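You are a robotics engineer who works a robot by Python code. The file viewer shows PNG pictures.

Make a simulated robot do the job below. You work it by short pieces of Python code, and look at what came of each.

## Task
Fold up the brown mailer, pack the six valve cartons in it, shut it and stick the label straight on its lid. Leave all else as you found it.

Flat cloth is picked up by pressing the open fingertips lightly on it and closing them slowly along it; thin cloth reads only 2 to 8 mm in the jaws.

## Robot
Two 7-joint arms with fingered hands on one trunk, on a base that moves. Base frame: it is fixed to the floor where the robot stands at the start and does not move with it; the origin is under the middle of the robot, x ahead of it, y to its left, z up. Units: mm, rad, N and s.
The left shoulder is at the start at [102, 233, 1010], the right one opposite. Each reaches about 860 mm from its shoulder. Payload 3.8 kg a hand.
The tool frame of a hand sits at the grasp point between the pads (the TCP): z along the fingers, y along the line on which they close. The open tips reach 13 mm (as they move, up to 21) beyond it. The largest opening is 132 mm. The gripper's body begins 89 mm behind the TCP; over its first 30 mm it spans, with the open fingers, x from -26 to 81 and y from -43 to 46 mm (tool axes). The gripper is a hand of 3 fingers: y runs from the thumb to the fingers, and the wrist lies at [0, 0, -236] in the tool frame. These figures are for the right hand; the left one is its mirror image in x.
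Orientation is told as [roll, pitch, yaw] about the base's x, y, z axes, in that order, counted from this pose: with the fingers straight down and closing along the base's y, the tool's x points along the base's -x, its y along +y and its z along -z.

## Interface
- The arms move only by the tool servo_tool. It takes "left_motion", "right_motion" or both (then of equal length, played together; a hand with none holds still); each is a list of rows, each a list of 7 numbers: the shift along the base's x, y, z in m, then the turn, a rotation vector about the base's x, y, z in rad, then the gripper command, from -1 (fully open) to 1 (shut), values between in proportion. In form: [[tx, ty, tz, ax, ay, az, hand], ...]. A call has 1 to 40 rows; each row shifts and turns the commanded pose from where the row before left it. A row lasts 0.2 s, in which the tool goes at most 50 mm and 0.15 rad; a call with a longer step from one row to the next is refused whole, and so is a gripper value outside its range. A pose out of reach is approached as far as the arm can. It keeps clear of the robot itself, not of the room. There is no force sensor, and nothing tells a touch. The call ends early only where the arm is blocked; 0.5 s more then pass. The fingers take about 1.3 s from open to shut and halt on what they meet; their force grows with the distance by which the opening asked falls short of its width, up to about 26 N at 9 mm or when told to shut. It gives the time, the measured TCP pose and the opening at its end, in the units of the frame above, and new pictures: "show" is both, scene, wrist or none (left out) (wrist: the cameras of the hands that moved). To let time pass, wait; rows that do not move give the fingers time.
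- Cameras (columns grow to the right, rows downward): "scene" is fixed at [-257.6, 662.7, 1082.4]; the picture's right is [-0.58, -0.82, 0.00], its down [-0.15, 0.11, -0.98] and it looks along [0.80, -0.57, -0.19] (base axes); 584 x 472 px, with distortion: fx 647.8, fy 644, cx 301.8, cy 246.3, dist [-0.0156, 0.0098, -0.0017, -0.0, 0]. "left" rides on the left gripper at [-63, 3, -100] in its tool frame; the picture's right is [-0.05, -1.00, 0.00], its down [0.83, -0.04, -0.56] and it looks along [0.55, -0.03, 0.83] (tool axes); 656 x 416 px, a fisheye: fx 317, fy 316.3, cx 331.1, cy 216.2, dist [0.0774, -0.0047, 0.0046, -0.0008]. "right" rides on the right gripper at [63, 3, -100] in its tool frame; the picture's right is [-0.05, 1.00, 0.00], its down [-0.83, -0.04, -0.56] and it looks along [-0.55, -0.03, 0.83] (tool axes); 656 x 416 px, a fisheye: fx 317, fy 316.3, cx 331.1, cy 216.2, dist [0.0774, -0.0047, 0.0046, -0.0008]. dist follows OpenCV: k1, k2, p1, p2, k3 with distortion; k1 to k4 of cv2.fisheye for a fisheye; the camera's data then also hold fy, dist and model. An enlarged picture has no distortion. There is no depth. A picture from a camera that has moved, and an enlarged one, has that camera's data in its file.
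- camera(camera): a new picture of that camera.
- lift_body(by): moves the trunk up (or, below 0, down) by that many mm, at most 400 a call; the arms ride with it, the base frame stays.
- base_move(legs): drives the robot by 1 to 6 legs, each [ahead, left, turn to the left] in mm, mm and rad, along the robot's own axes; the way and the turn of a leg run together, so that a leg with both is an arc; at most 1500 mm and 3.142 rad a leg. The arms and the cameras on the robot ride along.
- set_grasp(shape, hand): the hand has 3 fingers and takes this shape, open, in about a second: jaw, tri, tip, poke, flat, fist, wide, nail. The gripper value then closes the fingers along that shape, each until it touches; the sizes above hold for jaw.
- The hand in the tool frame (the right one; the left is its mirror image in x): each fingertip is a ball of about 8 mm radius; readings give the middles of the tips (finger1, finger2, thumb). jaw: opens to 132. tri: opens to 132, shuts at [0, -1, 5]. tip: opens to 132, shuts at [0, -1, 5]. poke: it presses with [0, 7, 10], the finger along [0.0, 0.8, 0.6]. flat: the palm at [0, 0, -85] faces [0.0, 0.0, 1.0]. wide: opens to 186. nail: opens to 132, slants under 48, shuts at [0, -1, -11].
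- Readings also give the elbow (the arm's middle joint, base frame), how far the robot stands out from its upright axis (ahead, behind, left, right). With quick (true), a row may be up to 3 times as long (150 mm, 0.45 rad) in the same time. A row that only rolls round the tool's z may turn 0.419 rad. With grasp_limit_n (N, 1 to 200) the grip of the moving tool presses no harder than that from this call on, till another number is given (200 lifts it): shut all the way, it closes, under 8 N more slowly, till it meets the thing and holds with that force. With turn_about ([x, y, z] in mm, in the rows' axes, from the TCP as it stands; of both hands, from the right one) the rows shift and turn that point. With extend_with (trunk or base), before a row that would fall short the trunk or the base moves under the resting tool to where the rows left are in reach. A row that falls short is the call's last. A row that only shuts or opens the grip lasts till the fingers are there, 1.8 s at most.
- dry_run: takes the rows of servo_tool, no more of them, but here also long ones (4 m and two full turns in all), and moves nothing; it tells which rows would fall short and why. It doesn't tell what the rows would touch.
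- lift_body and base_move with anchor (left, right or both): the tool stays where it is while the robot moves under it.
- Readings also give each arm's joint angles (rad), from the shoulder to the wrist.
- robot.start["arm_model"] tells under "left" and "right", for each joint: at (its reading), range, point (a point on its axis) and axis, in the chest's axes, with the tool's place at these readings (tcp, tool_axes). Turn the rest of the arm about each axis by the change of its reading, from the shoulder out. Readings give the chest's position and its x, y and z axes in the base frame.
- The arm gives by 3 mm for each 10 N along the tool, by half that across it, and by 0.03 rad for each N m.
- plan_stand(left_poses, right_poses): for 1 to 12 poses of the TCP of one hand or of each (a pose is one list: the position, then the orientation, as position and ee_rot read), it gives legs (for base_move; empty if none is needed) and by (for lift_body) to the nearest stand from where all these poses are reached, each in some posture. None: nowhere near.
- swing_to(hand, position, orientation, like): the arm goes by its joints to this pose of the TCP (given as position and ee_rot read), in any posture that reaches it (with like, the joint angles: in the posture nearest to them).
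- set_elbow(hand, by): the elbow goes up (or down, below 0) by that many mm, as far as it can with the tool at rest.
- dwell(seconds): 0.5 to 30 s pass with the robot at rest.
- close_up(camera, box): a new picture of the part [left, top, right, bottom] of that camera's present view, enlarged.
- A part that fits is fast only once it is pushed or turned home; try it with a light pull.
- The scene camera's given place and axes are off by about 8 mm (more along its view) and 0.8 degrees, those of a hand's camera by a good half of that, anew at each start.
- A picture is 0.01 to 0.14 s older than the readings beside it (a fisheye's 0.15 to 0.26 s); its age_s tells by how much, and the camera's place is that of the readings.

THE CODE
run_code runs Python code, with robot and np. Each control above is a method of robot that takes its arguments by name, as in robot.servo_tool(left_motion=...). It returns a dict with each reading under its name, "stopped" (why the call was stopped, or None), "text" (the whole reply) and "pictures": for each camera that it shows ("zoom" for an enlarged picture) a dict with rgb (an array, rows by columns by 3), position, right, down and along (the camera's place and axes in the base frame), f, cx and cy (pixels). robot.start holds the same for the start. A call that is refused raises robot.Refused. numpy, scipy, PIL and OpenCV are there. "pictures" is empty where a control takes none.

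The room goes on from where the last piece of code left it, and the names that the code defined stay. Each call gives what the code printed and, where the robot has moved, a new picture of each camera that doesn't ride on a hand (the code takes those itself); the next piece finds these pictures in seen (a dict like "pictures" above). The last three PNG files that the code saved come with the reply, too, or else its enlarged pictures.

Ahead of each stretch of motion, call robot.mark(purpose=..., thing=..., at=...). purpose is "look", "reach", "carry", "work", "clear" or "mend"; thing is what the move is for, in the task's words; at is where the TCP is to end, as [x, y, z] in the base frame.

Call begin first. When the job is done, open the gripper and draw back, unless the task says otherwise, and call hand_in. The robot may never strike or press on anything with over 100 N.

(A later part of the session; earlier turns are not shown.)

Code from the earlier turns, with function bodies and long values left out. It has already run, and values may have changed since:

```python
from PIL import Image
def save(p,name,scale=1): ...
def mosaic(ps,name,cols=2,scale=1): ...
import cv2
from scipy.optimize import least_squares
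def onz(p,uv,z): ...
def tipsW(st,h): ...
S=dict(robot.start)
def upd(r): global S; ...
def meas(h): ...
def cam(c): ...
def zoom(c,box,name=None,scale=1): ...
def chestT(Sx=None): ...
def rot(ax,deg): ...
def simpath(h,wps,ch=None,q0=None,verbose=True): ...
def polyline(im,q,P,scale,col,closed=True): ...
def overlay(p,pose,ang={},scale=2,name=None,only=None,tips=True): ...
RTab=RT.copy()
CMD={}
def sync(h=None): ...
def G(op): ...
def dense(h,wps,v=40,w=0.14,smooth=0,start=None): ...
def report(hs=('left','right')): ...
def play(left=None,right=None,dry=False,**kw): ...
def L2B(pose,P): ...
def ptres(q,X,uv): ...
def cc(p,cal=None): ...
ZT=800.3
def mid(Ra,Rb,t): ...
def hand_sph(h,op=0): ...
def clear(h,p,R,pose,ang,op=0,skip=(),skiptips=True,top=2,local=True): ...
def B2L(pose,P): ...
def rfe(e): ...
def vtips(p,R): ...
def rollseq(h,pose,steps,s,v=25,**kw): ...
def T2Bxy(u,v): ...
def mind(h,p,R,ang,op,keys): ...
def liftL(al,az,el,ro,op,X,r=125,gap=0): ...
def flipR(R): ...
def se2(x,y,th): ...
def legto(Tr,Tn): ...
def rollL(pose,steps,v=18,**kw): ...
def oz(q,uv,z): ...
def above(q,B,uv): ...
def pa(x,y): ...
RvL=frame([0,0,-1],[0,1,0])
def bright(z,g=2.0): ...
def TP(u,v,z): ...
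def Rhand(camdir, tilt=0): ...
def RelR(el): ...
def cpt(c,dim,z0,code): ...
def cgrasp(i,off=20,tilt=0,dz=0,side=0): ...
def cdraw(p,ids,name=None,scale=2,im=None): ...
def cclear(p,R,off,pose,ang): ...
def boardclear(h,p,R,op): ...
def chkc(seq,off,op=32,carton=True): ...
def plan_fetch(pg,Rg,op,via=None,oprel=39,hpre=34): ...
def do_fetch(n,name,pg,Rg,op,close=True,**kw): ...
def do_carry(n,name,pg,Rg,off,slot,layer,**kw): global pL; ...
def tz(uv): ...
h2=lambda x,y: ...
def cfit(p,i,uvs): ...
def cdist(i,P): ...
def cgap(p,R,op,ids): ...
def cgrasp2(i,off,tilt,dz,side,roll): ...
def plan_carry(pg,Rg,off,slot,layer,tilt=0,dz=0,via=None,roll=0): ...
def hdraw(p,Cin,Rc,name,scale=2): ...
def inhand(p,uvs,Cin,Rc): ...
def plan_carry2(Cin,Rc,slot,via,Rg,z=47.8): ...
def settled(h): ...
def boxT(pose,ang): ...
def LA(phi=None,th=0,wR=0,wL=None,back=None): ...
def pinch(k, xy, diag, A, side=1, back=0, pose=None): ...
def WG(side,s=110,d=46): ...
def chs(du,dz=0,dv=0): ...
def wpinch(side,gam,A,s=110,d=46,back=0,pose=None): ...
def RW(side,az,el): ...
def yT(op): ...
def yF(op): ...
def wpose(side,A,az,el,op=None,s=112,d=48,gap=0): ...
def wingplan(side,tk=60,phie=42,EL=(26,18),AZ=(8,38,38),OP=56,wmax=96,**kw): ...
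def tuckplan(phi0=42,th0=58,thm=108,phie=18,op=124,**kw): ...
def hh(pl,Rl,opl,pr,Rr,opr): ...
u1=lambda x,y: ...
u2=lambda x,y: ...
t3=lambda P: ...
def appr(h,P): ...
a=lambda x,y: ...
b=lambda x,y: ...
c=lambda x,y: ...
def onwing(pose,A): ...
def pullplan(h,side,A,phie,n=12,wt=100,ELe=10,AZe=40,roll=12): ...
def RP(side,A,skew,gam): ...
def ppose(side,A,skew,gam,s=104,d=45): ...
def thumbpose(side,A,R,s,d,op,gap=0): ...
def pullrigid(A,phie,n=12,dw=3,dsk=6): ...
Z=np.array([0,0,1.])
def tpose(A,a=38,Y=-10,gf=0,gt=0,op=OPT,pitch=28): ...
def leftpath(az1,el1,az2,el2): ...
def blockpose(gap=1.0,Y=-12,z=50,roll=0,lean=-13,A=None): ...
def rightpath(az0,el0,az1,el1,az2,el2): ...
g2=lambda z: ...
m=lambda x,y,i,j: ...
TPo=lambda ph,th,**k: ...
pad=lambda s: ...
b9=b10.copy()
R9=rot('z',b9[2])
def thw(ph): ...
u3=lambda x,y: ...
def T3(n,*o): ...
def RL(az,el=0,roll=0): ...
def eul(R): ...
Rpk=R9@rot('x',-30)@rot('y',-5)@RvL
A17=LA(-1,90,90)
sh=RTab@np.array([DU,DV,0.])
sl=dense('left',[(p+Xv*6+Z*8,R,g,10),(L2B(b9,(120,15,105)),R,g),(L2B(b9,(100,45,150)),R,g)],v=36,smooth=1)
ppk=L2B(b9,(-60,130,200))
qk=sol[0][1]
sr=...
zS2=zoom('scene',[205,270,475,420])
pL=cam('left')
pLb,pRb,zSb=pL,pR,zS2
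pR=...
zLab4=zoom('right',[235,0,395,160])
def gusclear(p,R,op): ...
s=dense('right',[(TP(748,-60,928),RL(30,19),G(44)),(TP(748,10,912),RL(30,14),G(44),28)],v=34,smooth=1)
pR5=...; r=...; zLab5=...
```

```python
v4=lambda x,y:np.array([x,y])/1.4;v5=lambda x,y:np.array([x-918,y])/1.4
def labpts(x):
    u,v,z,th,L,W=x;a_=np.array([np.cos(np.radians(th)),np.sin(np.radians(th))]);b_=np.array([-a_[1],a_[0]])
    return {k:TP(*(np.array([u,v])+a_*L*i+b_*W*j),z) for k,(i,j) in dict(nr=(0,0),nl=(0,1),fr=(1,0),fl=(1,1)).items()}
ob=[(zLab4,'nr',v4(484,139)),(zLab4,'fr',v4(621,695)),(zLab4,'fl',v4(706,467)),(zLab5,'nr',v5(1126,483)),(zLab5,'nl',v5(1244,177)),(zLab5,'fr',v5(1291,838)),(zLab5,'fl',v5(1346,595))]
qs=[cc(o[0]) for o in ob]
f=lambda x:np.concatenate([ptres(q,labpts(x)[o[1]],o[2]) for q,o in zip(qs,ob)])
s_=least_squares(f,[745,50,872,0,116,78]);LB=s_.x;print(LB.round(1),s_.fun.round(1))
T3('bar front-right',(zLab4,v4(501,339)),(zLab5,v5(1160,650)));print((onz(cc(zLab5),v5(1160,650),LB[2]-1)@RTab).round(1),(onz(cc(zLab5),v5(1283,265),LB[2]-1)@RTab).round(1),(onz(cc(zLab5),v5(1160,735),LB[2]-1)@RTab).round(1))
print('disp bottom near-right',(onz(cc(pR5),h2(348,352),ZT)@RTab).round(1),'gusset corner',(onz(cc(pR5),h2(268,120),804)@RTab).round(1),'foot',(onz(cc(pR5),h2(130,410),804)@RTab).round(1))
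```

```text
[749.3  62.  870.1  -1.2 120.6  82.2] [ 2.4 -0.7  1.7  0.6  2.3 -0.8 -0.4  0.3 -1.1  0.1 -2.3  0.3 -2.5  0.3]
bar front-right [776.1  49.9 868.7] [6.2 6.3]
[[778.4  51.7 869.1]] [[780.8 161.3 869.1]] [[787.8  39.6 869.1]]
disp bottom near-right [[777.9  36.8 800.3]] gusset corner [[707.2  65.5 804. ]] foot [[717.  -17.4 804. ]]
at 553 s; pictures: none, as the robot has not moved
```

```python
Rl_=RL(33);pg=TP(761,74,872)-Rl_[:,2]*3.5;pre=pg-Rl_[:,2]*42
s=dense('right',[(TP(741,24,888),RL(32,6),G(40),16),(pre,Rl_,G(36),12)],smooth=1)
print([(boardclear('right',p,R,40),gusclear(p,R,40)) for p,R,g in s],boardclear('right',pg,Rl_,36),gusclear(pg,Rl_,36))
r=play(right=s,dry=True)
if 'every row' in r['text'] and min(boardclear('right',p,R,44)[0] for p,R,g in s)>15:
    r=play(right=s);pR6=cam('right');zLab6=zoom('right',[230,20,430,220]);save(zLab6,'a.png',1.6)
    im=overlay(pR6,b9,A17,only=[]);polyline(im,cc(pR6),np.array([labpts(LB)[k] for k in('nr','fr','fl','nl')]),2,(255,0,0));Image.fromarray(im).save('b.png')
```

```text
[((31, 'cam'), (53, 'tipT')), ((32, 'cam'), (44, 'tipT+')), ((35, 'cam'), (36, 'tipT+')), ((37, 'cam'), (28, 'tipT+'))] (58, 'cam') (17, 'cam')
4 rows; dry: every row is in reach
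right fingertips at the last pose, as now bent (base frame): [[691.0, 235.0, 903.0], [714.0, 228.0, 903.0], [702.0, 230.0, 842.0]]
right [702.2 226.5 874.3] meas-cmd [ 1.1 -1.1  2.3] rot [-0.  -0.1  0.2] open 35.7 q [ 0.96  0.57 -0.4   1.19 -0.87  0.56  1.58] elb [ 389. -174.  895.]
t 554.8 stopped: None
at 555 s; pictures: scene, a.png, b.png
```

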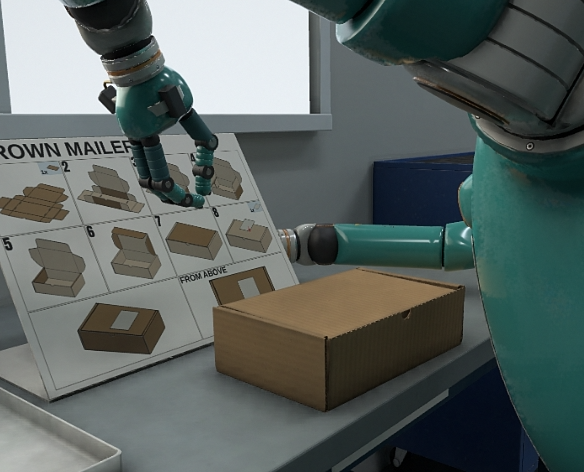

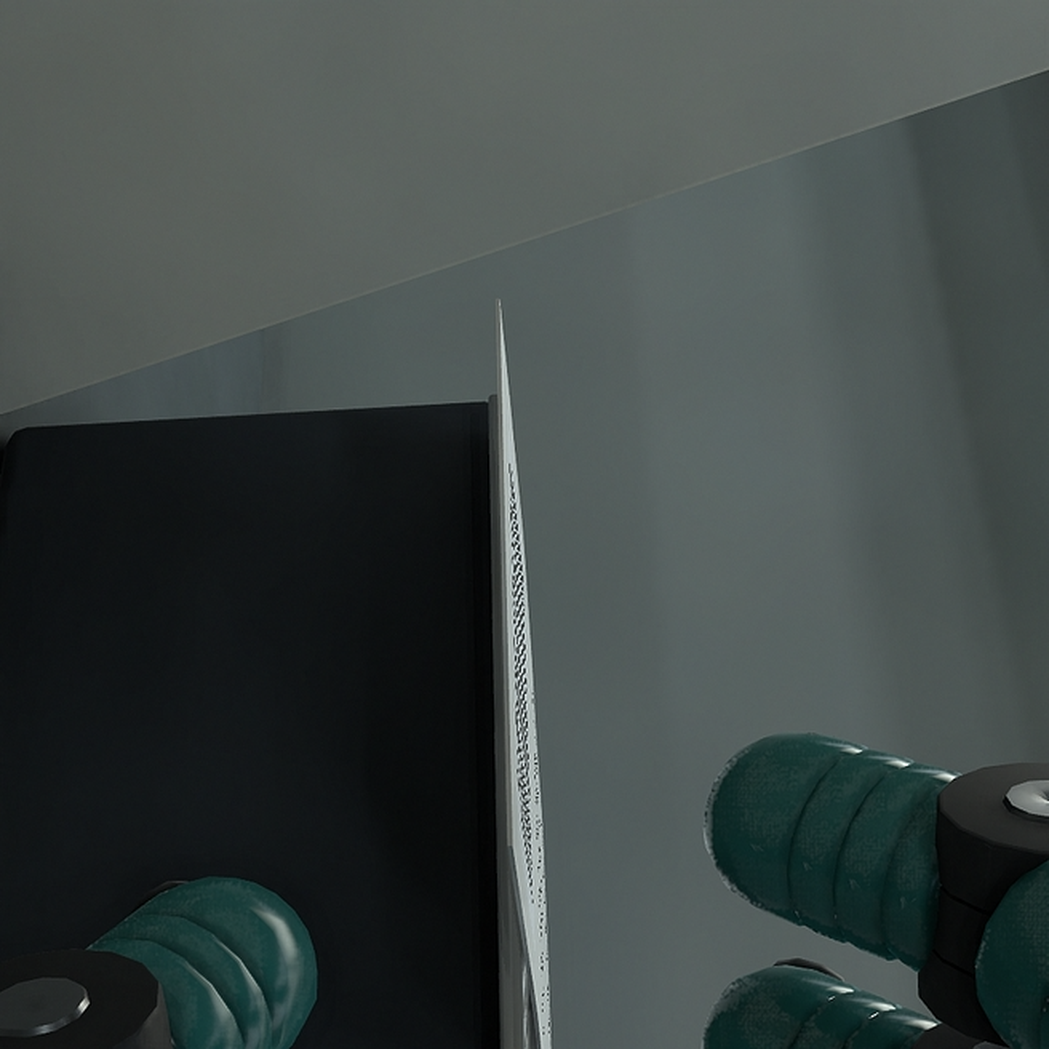

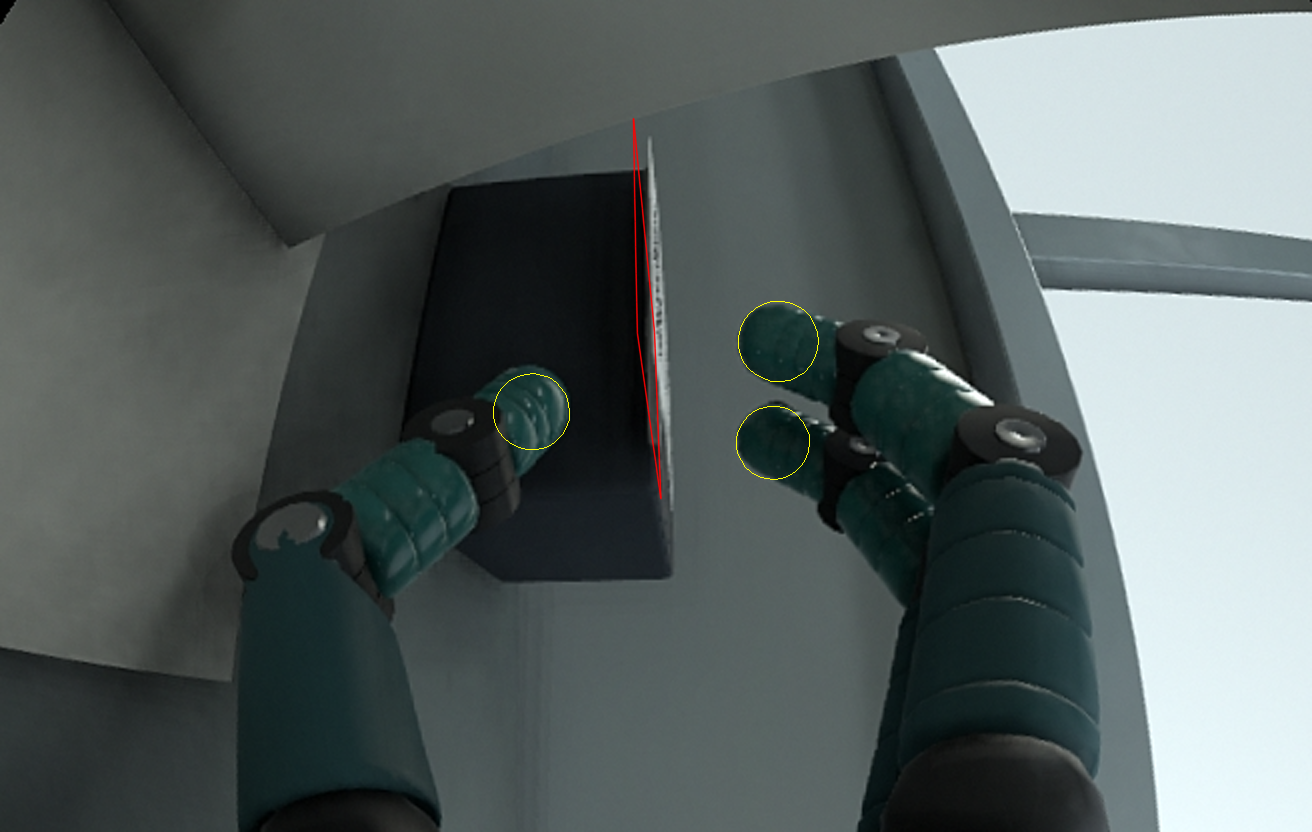

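```python
v6=lambda x,y:np.array([x,y])/1.6
ob2=ob+[(zLab6,'nl',v6(498,300)),(zLab6,'nr',v6(510,843)),(pR6,'fr',h2(672,508))]
qs=[cc(o[0]) for o in ob2];wt=[.5]*3+[1]*4+[1,1,2]
f=lambda x:np.concatenate([w*ptres(q,labpts(x)[o[1]],o[2]) for q,o,w in zip(qs,ob2,wt)])
s_=least_squares(f,LB);LB=s_.x;print(LB.round(1),s_.fun.round(1))
zz_=LB[2]-.5
print('bar',(onz(cc(zLab5),v5(1160,650),zz_)@RTab).round(1),(onz(cc(zLab5),v5(1283,265),zz_)@RTab).round(1),'disp top corner',(onz(cc(zLab5),v5(1160,735),zz_-1)@RTab).round(1))
T3('gusset corner',(pR5,h2(268,120)),(pR6,h2(290,246)));print((onz(cc(pR6),h2(290,246),804)@RTab).round(1))
print('settled',(settled('right')@RTab).round(1),(CMD['right'][0]@RTab).round(1),'cam',(pR6['position']@RTab).round(1))
```

```text
[743.9  54.1 875.1  -1.2 114.   78.7] [ 1.6 -0.8  1.  -1.   1.3 -1.6  0.1  1.9 -0.3  0.8 -1.5  2.3 -1.4  1.3 -0.1 -1.9  0.9 -0.8  0.  -1.1]
bar [[768.2  44.3 874.6]] [[770.4 145.8 874.6]] disp top corner [[778.9  34.3 873.6]]
gusset corner [707.7  64.3 803.3] [2.9 3.9]
[[706.6  61.4 804. ]]
settled [736.9  34.7 875. ] [736.2  35.8 872. ] cam [629.8 -15.1 877.9]
at 555 s; pictures: none, as the robot has not moved
```

```python
pg=TP(758.5-0.7,69+1.1,872.3)-Rl_[:,2]*3.5
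s=dense('right',[(pg-Rl_[:,2]*12,Rl_,G(26),16),(pg,Rl_,G(20),7)])
r=play(right=s+[(pg,Rl_,1.0)]*2,grasp_limit_n=16);print(S['right_fingertips'])
pR7=cam('right');zLab7=zoom('right',[230,60,430,280]);save(zLab7,'a.png',1.6);print((tipsW(S,'right')@RTab).round(1))
```

```text
right [710.9 262.7 873.8] meas-cmd [-0.9 -0.3  1.5] rot [-0.  -0.1  0.2] open 0.5 q [ 1.05  0.5  -0.42  1.07 -0.87  0.57  1.54] elb [ 400. -136.  903.]
t 557.5 stopped: None
[[11.9, 7.4, 4.8], [-12.0, 7.5, 6.0], [-0.8, -5.1, 2.1]]
[[747.5  77.6 881.2]
 [768.2  65.7 881.3]
 [756.7  68.4 868.7]]
at 557 s; pictures: scene, a.png
```

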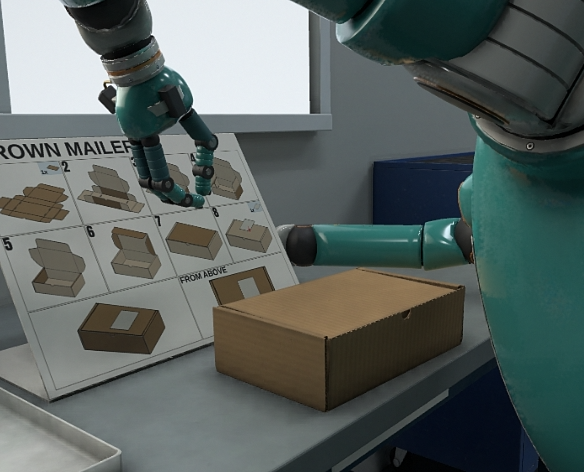

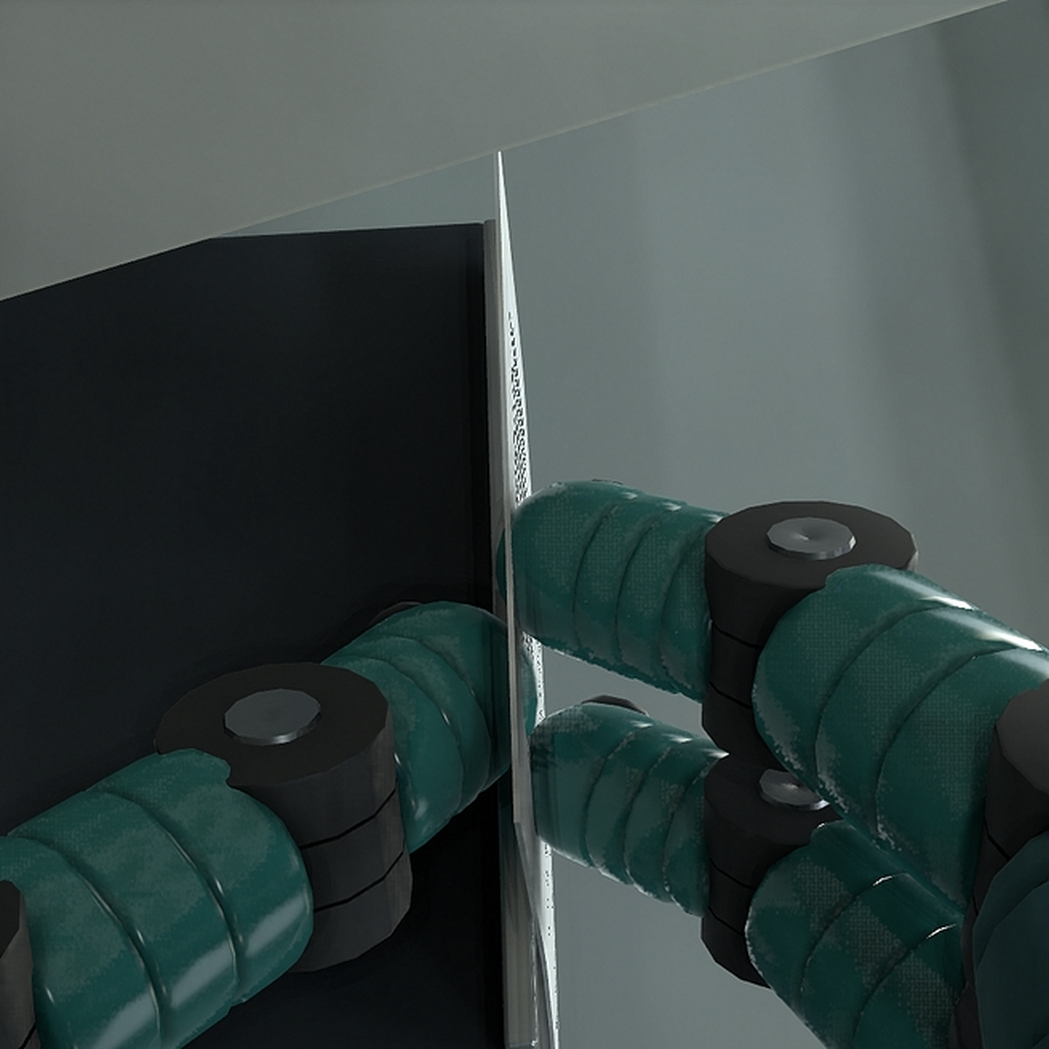

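```python
pgS=settled('right');RgS=meas('right')[1];Lin={k:(v-pgS)@RgS for k,v in labpts(LB).items()};print({k:v.round(1) for k,v in Lin.items()})
robot.mark(purpose='carry',thing='label to the mailer lid',at=L2B(b9,(-44,-45,115)).round().tolist())
U=RTab[:,0];V=RTab[:,1]
r=play(right=[(pg-U*2+Z*3,Rl_,1.0),(pg-U*5+Z*7,Rl_,1.0),(pg-U*8+Z*12,Rl_,1.0)]);print(S['right_fingertips'])
pR8=cam('right');zLab8=zoom('right',[230,60,430,280]);save(zLab8,'a.png',1.6)
```

```text
{'nr': array([  3.4,   0.3, -16.8]), 'nl': array([44.7,  0.3, 50.2]), 'fr': array([-93.6,   0.2,  43. ]), 'fl': array([-52.3,   0.2, 110. ])}
right [703.4 259.6 884.7] meas-cmd [-0.7 -1.3  0.4] rot [-0.   0.   0.2] open 0.1 q [ 1.03  0.54 -0.45  1.15 -0.89  0.52  1.61] elb [ 400. -152.  900.]
t 558.6 stopped: None
[[11.9, 7.4, 4.8], [-12.0, 7.5, 6.0], [0.6, -4.9, 2.7]]
at 559 s; pictures: scene, a.png
```

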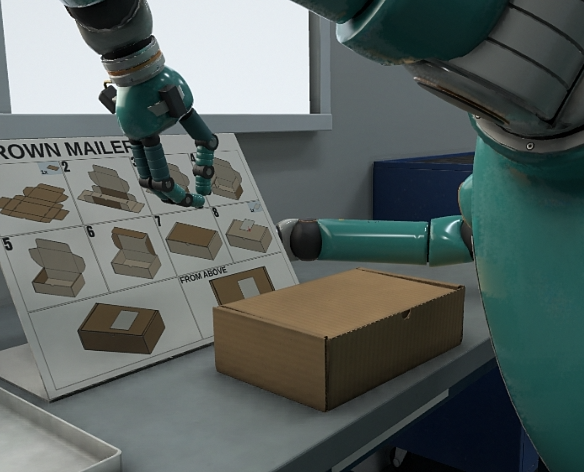

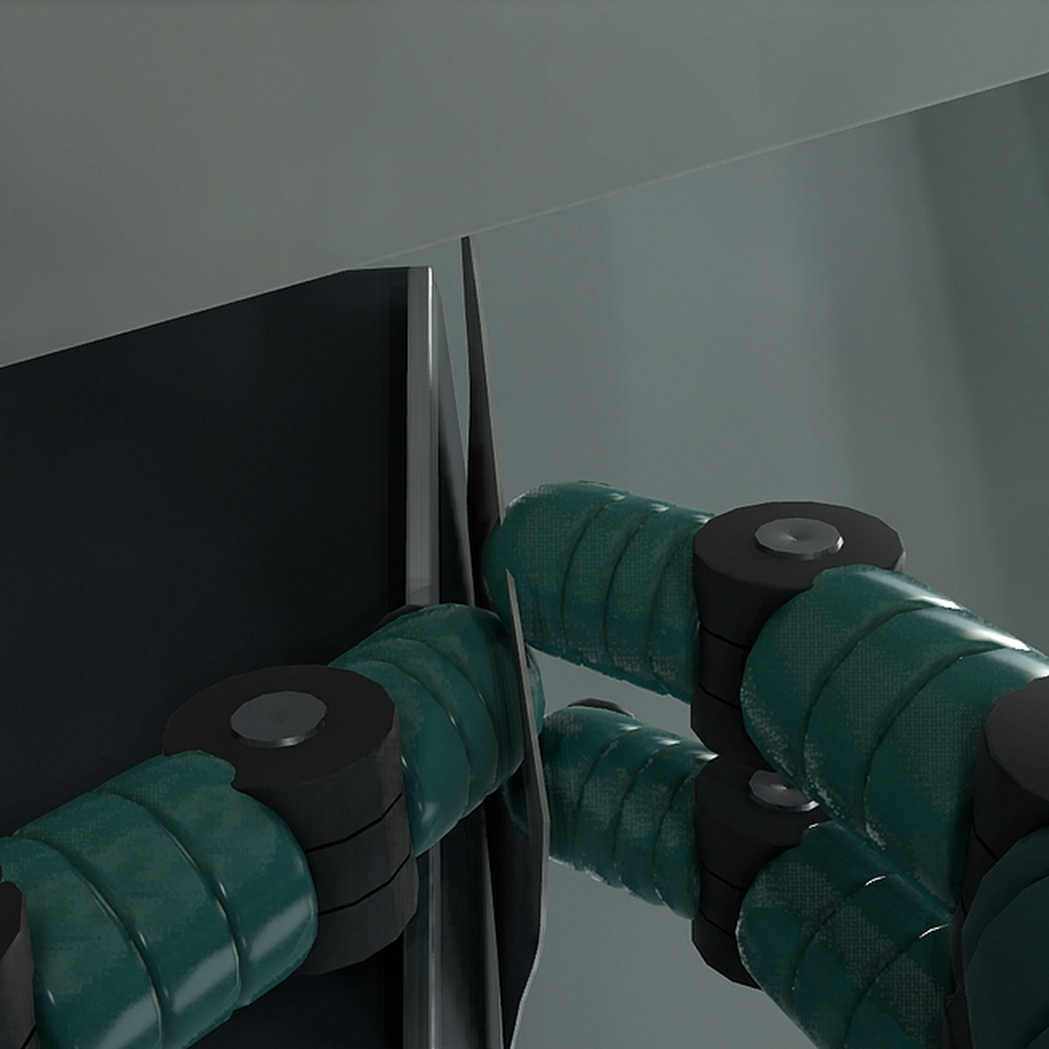

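```python
r=play(right=[(pg-U*10-V*3+Z*22,Rl_,1.0),(pg-U*11-V*8+Z*34,Rl_,1.0),(pg-U*10-V*16+Z*46,Rl_,1.0)]);print(S['right_fingertips'])
pR9=cam('right');zLab9=zoom('right',[170,20,470,340]);save(zLab9,'a.png',1.6);print(boardclear('right',*CMD['right'][:2],0),gusclear(*CMD['right'][:2],0))
```

```text
right [705.7 244.6 918.7] meas-cmd [-0.7 -0.3  0.4] rot [-0.3  0.1  0.1] open 0.1 q [ 1.03  0.62 -0.47  1.26 -0.93  0.49  1.74] elb [ 406. -177.  916.]
t 559.7 stopped: None
[[11.9, 7.4, 4.8], [-12.0, 7.5, 6.0], [0.6, -4.9, 2.7]]
(28, 'cam') (37, 'pipT')
at 560 s; pictures: scene, a.png
```

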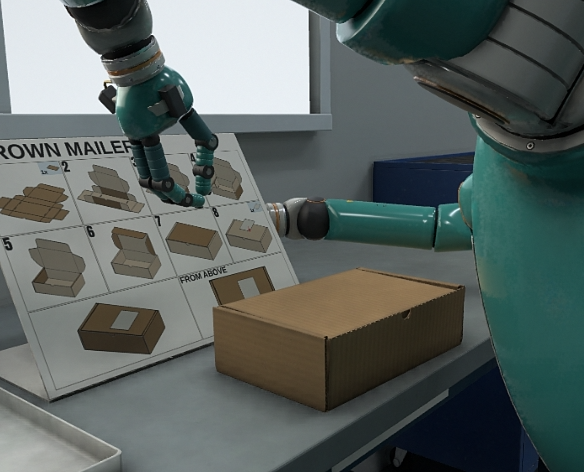

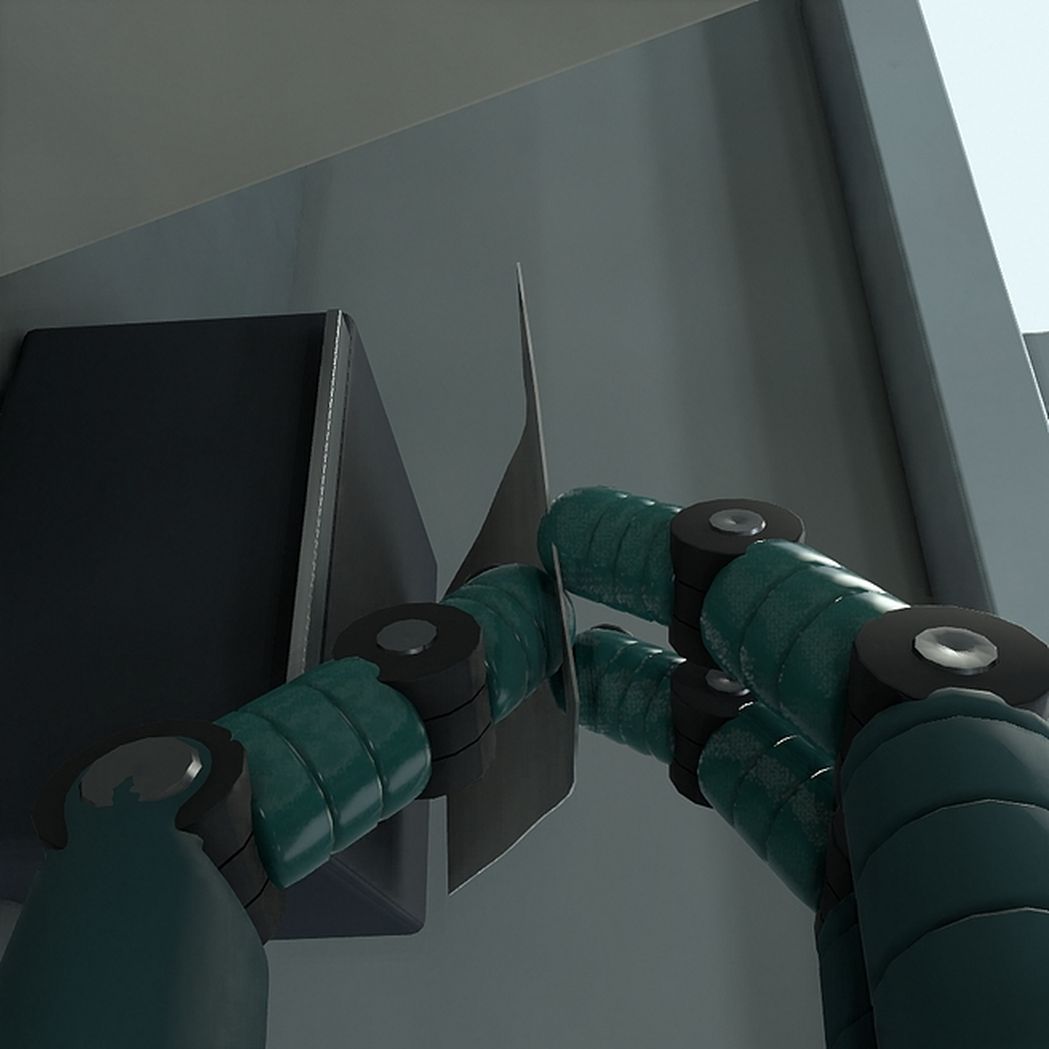

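```python
mosaic([cv2.resize(pLb['rgb'].astype(np.uint8),None,fx=2,fy=2,interpolation=cv2.INTER_CUBIC),cv2.resize(pRb['rgb'].astype(np.uint8),None,fx=2,fy=2,interpolation=cv2.INTER_CUBIC)],'a.png',1,1)
Rlab=Rl_.T@rot('z',15.2+LB[3])      # label axes (long, across, up) in the tool frame
def lpose(tau,h,X,Y=-45):
    R=R9@rot('y',tau)@Rlab.T;return L2B(b9,(X,Y,74.5+h))-R[:,2]*3.5,R
for tau,h,X in((15,53,-28),(35,31,-35)):
    p,R=lpose(tau,h,X);print(tau,B2L(b9,p).round(),(R[:,2]@R9).round(2),clear('right',p,R,b9,A17,op=0,local=False,skiptips=False,top=2))
c_,Cc=chestT()
for du,dv in((-190,0),(-190,40),(-230,30)):
    ch=(c_+RTab@np.array([du,dv,0]),Cc);print(du,dv);s0=RTab@np.array([du,dv,0])
    q=simpath('right',[(TP(735,-150,950),RL(33,4))],verbose=False)
    simpath('right',[(TP(735,-150,950)+s0,RL(33,4)),(L2B(b9,(10,-170,175)),lpose(8,0,0)[1]),lpose(15,80,-28),lpose(35,31,-35)],ch,q)
```

```text
15 [-30. -48. 128.] [ 0.51  0.85 -0.14] [(11, 'lid', 'pipT'), (14, 'tuck', 'pipT')]
35 [-37. -48. 107.] [ 0.43  0.85 -0.3 ] [(2, 'front', 'pipT'), (3, 'lid', 'pipT')]
-190 0
[565.  -2. 950.] q [ 0.93  0.99 -0.34  1.21 -0.67  0.81  1.69] err 0 elb [ 214. -335.  970.] wr [ 493. -226.  967.]
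[374.  34. 978.] q [ 0.5   1.33 -0.34  2.14 -0.5   0.14  1.84] err 0 elb [ 135. -440. 1021.] wr [ 295. -189.  996.]
[310. 145. 958.] q [ 1.03  1.25 -0.99  2.31 -0.29 -0.36  1.71] err 0 elb [ 215. -373. 1032.] wr [234. -77. 991.]
[303. 143. 910.] q [ 1.14  1.27 -1.13  2.26  0.04 -0.3   1.74] err 0 elb [ 226. -366. 1048.] wr [245. -75. 981.]
-190 40
[555.  37. 950.] q [ 0.93  0.99 -0.34  1.21 -0.67  0.81  1.69] err 0 elb [ 204. -296.  970.] wr [ 483. -188.  967.]
[374.  34. 978.] q [ 0.35  1.32 -0.17  2.08 -0.45  0.28  1.79] err 0 elb [ 100. -414. 1018.] wr [ 295. -189.  996.]
[310. 145. 958.] q [ 0.86  1.34 -0.83  2.31 -0.33 -0.22  1.76] err 0 elb [ 176. -367. 1039.] wr [234. -77. 991.]
[303. 143. 910.] q [ 1.04  1.38 -1.06  2.26  0.   -0.18  1.78] err 0 elb [ 193. -357. 1064.] wr [245. -75. 981.]
-230 30
[519.  17. 950.] q [ 0.93  0.99 -0.34  1.21 -0.67  0.81  1.69] err 0 elb [ 168. -316.  970.] wr [ 447. -208.  967.]
[374.  34. 978.] q [ 0.55  1.28 -0.31  1.96 -0.53  0.3   1.87] err 0 elb [  96. -412. 1010.] wr [ 295. -189.  996.]
[310. 145. 958.] q [ 1.03  1.29 -0.94  2.18 -0.38 -0.19  1.86] err 0 elb [ 165. -363. 1044.] wr [234. -77. 991.]
[303. 143. 910.] q [ 1.2   1.33 -1.18  2.13 -0.05 -0.13  1.88] err 0 elb [ 180. -352. 1071.] wr [245. -75. 981.]
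at 560 s; pictures: a.png
```

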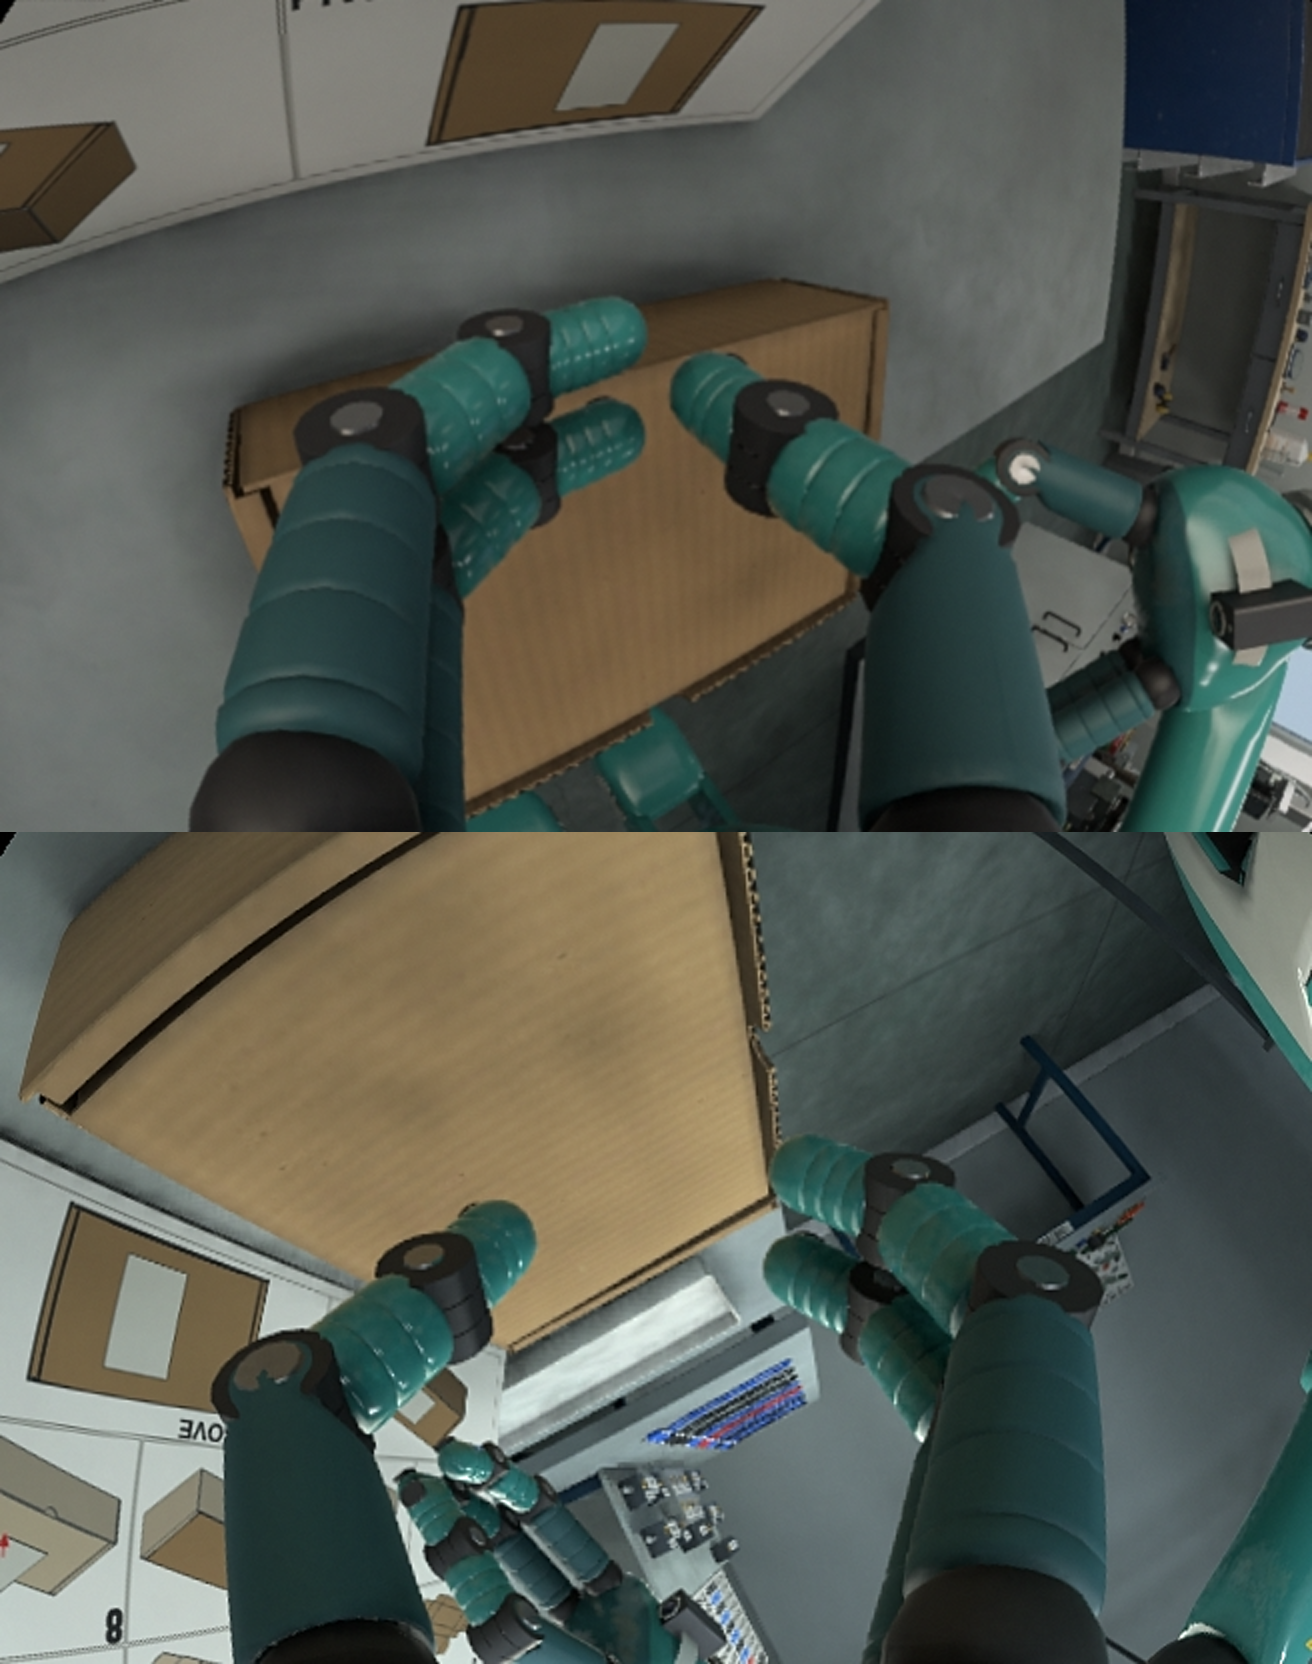

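```python
s=dense('right',[(TP(752,10,926),Rl_,1.0,24),(TP(748,-60,938),Rl_,1.0,32),(TP(730,-140,955),RL(33,3),1.0,32)],smooth=1)
def labW(p,R): return np.array([p+R@v for v in Lin.values()])
print([boardclear('right',p,R,0)[0] for p,R,g in s],(labW(*s[-1][:2])@RTab).round())
sh=RTab@np.array([-185,-8,0.])
r=play(right=s,dry=True)
if 'every row' in r['text'] and min(boardclear('right',p,R,0)[0] for p,R,g in s)>20:
    r=play(right=s)
    if not r['stopped']:
        x,y,hd=S['robot x, y, heading'];leg=legto(se2(x,y,hd),se2(x+sh[0],y+sh[1],hd))
        r=upd(robot.base_move(legs=[leg]));sync();report();print(S['robot x, y, heading'],(meas('right')[0]@RTab).round(1))
        pR=cam('right');pL=cam('left');mosaic([overlay(pL,b9,A17),overlay(pR,b9,A17)],'a.png',1,0.85)
```

```text
[29, 32, 42, 57, 76, 98, 122, 144] [[ 718. -152.  956.]
 [ 720.  -74.  953.]
 [ 832. -155.  953.]
 [ 834.  -76.  949.]]
8 rows; dry: every row is in reach
right fingertips at the last pose, as now bent (base frame): [[731.0, 64.0, 963.0], [754.0, 56.0, 963.0], [742.0, 58.0, 951.0]]
right [740.6  55.2 955.9] meas-cmd [-0.6 -1.1  0.9] rot [ 0.2 -0.1 -0. ] open 0.1 q [ 0.89  0.95 -0.28  1.26 -0.74  0.8   1.73] elb [ 393. -281.  958.]
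t 561.6 stopped: None
left [ 259.8  277.6 1002.1] meas-cmd [0. 0. 0.] rot [0. 0. 0.] open 5.0 q [ 2.34  1.34 -1.86  1.94 -0.85  0.9  -0.86] elb [ -38.  538. 1268.]
right [564.5  -0.5 956.2] meas-cmd [0. 0. 0.] rot [0. 0. 0.] open 0.1 q [ 0.9   0.96 -0.28  1.25 -0.74  0.8   1.74] elb [ 214. -336.  958.]
t 563.7 stopped: None
[-154.0, 23.4, 0.315] [ 544.6 -148.5  956.2]
at 564 s; pictures: scene, a.png
```

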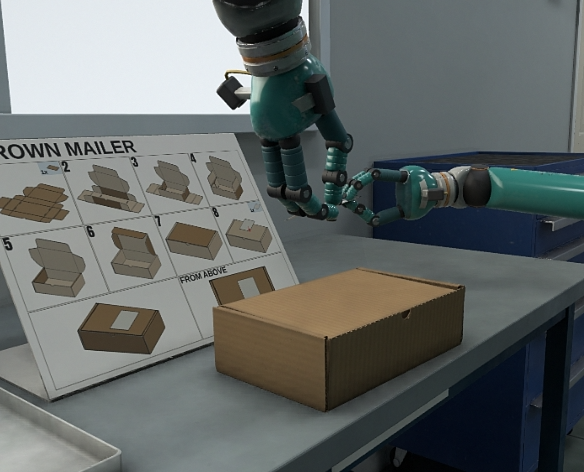

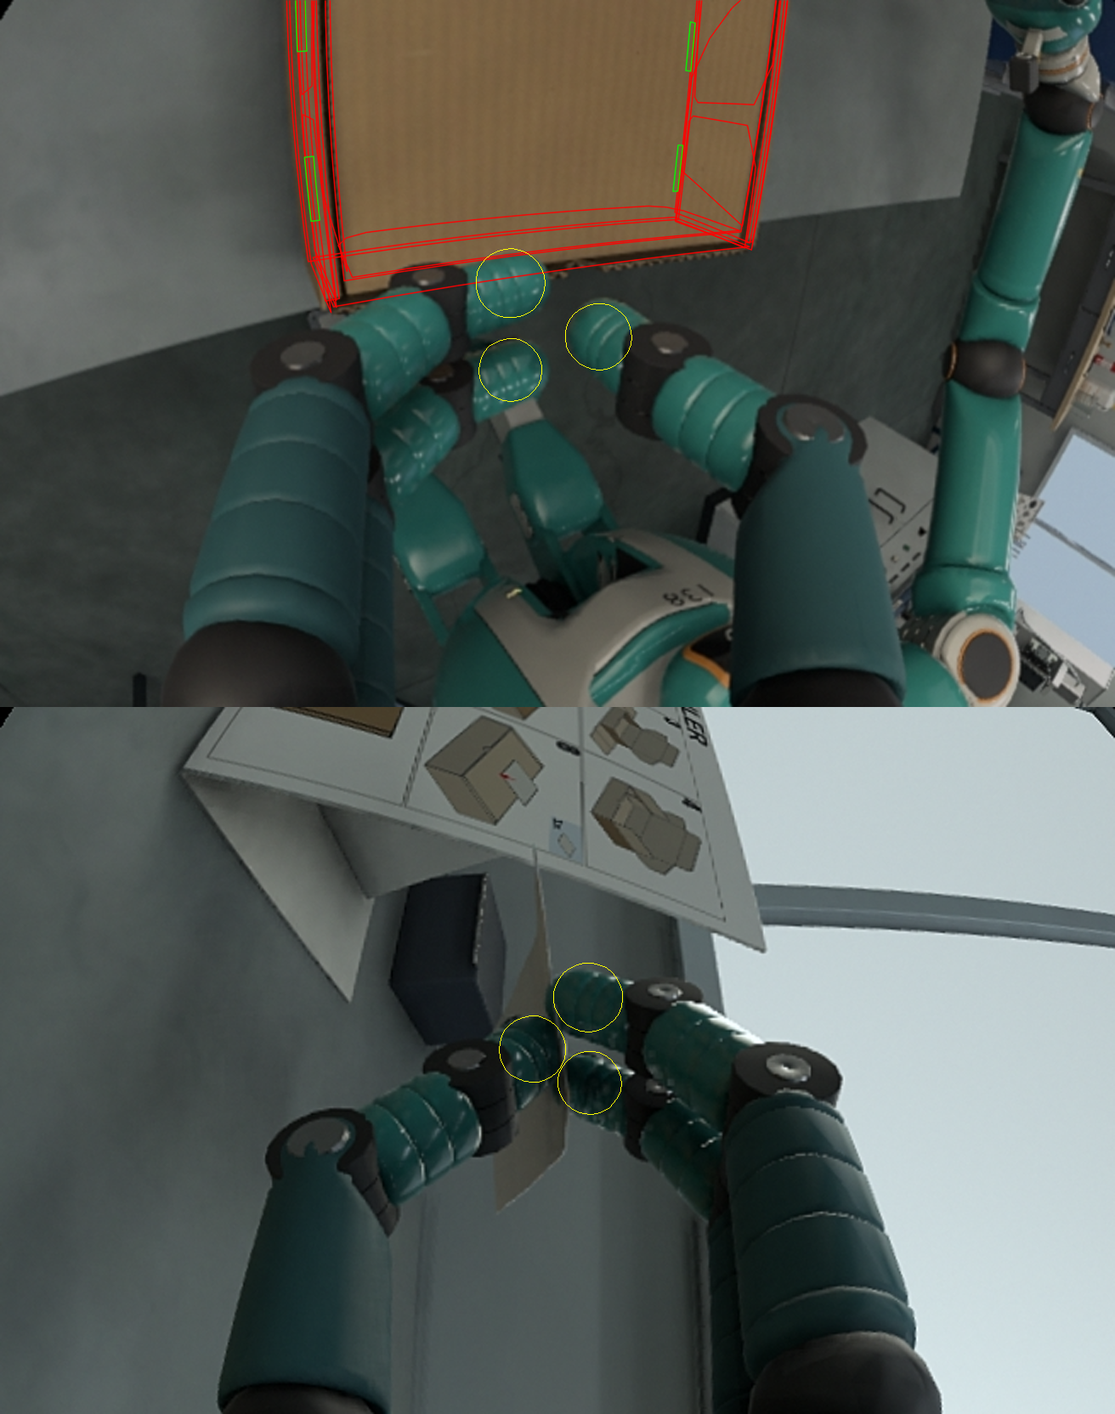

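```python
ph_,Rh=lpose(15,80,-28)
sr=dense('right',[(L2B(b9,(60,-215,170)),mid(CMD['right'][1],Rh,.4),1.0),(L2B(b9,(-15,-120,170)),mid(CMD['right'][1],Rh,.8),1.0),(ph_,Rh,1.0,22)],v=30,smooth=2)
Rpin=R9@rot('x',-24)@RvL
sl=dense('left',[(L2B(b9,(35,95,165)),Rpin,1.0)],v=14)
print(len(sr),len(sl),hh(*sl[-1][:2],0,ph_,Rh,0),boardclear('left',*sl[-1][:2],0))
r=play(left=sl,right=sr,dry=True)
if 'every row' in r['text']:
    r=play(left=sl,right=sr)
    pL=cam('left');pR=cam('right');zS=zoom('scene',[200,190,480,420]);save(zS,'b.png',2);mosaic([cv2.resize(p_['rgb'].astype(np.uint8),None,fx=2,fy=2,interpolation=cv2.INTER_CUBIC) for p_ in(pL,pR)],'a.png',1,1)
```

```text
14 7 129 (135, 'cam')
14 rows; dry: every row is in reach
left fingertips at the last pose, as now bent (base frame): [[352.0, 308.0, 960.0], [328.0, 302.0, 961.0], [344.0, 286.0, 970.0]]
right fingertips at the last pose, as now bent (base frame): [[302.0, 153.0, 966.0], [324.0, 144.0, 961.0], [309.0, 146.0, 952.0]]
left [341.4 296.6 969.4] meas-cmd [-1.6 -1.3  1.1] rot [0.  0.1 0. ] open 0.0 q [ 2.22  1.05 -1.83  1.47 -0.79  1.1  -1.04] elb [  45.  492. 1243.]
right [309.9 142.7 956.7] meas-cmd [ 0.4 -1.9 -1.6] rot [ 0.1 -0.2  0.3] open 0.1 q [ 1.18  1.28 -1.17  2.32 -0.48 -0.41  1.94] elb [ 233. -369. 1053.]
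t 567.5 stopped: None
at 568 s; pictures: scene, b.png, a.png
```

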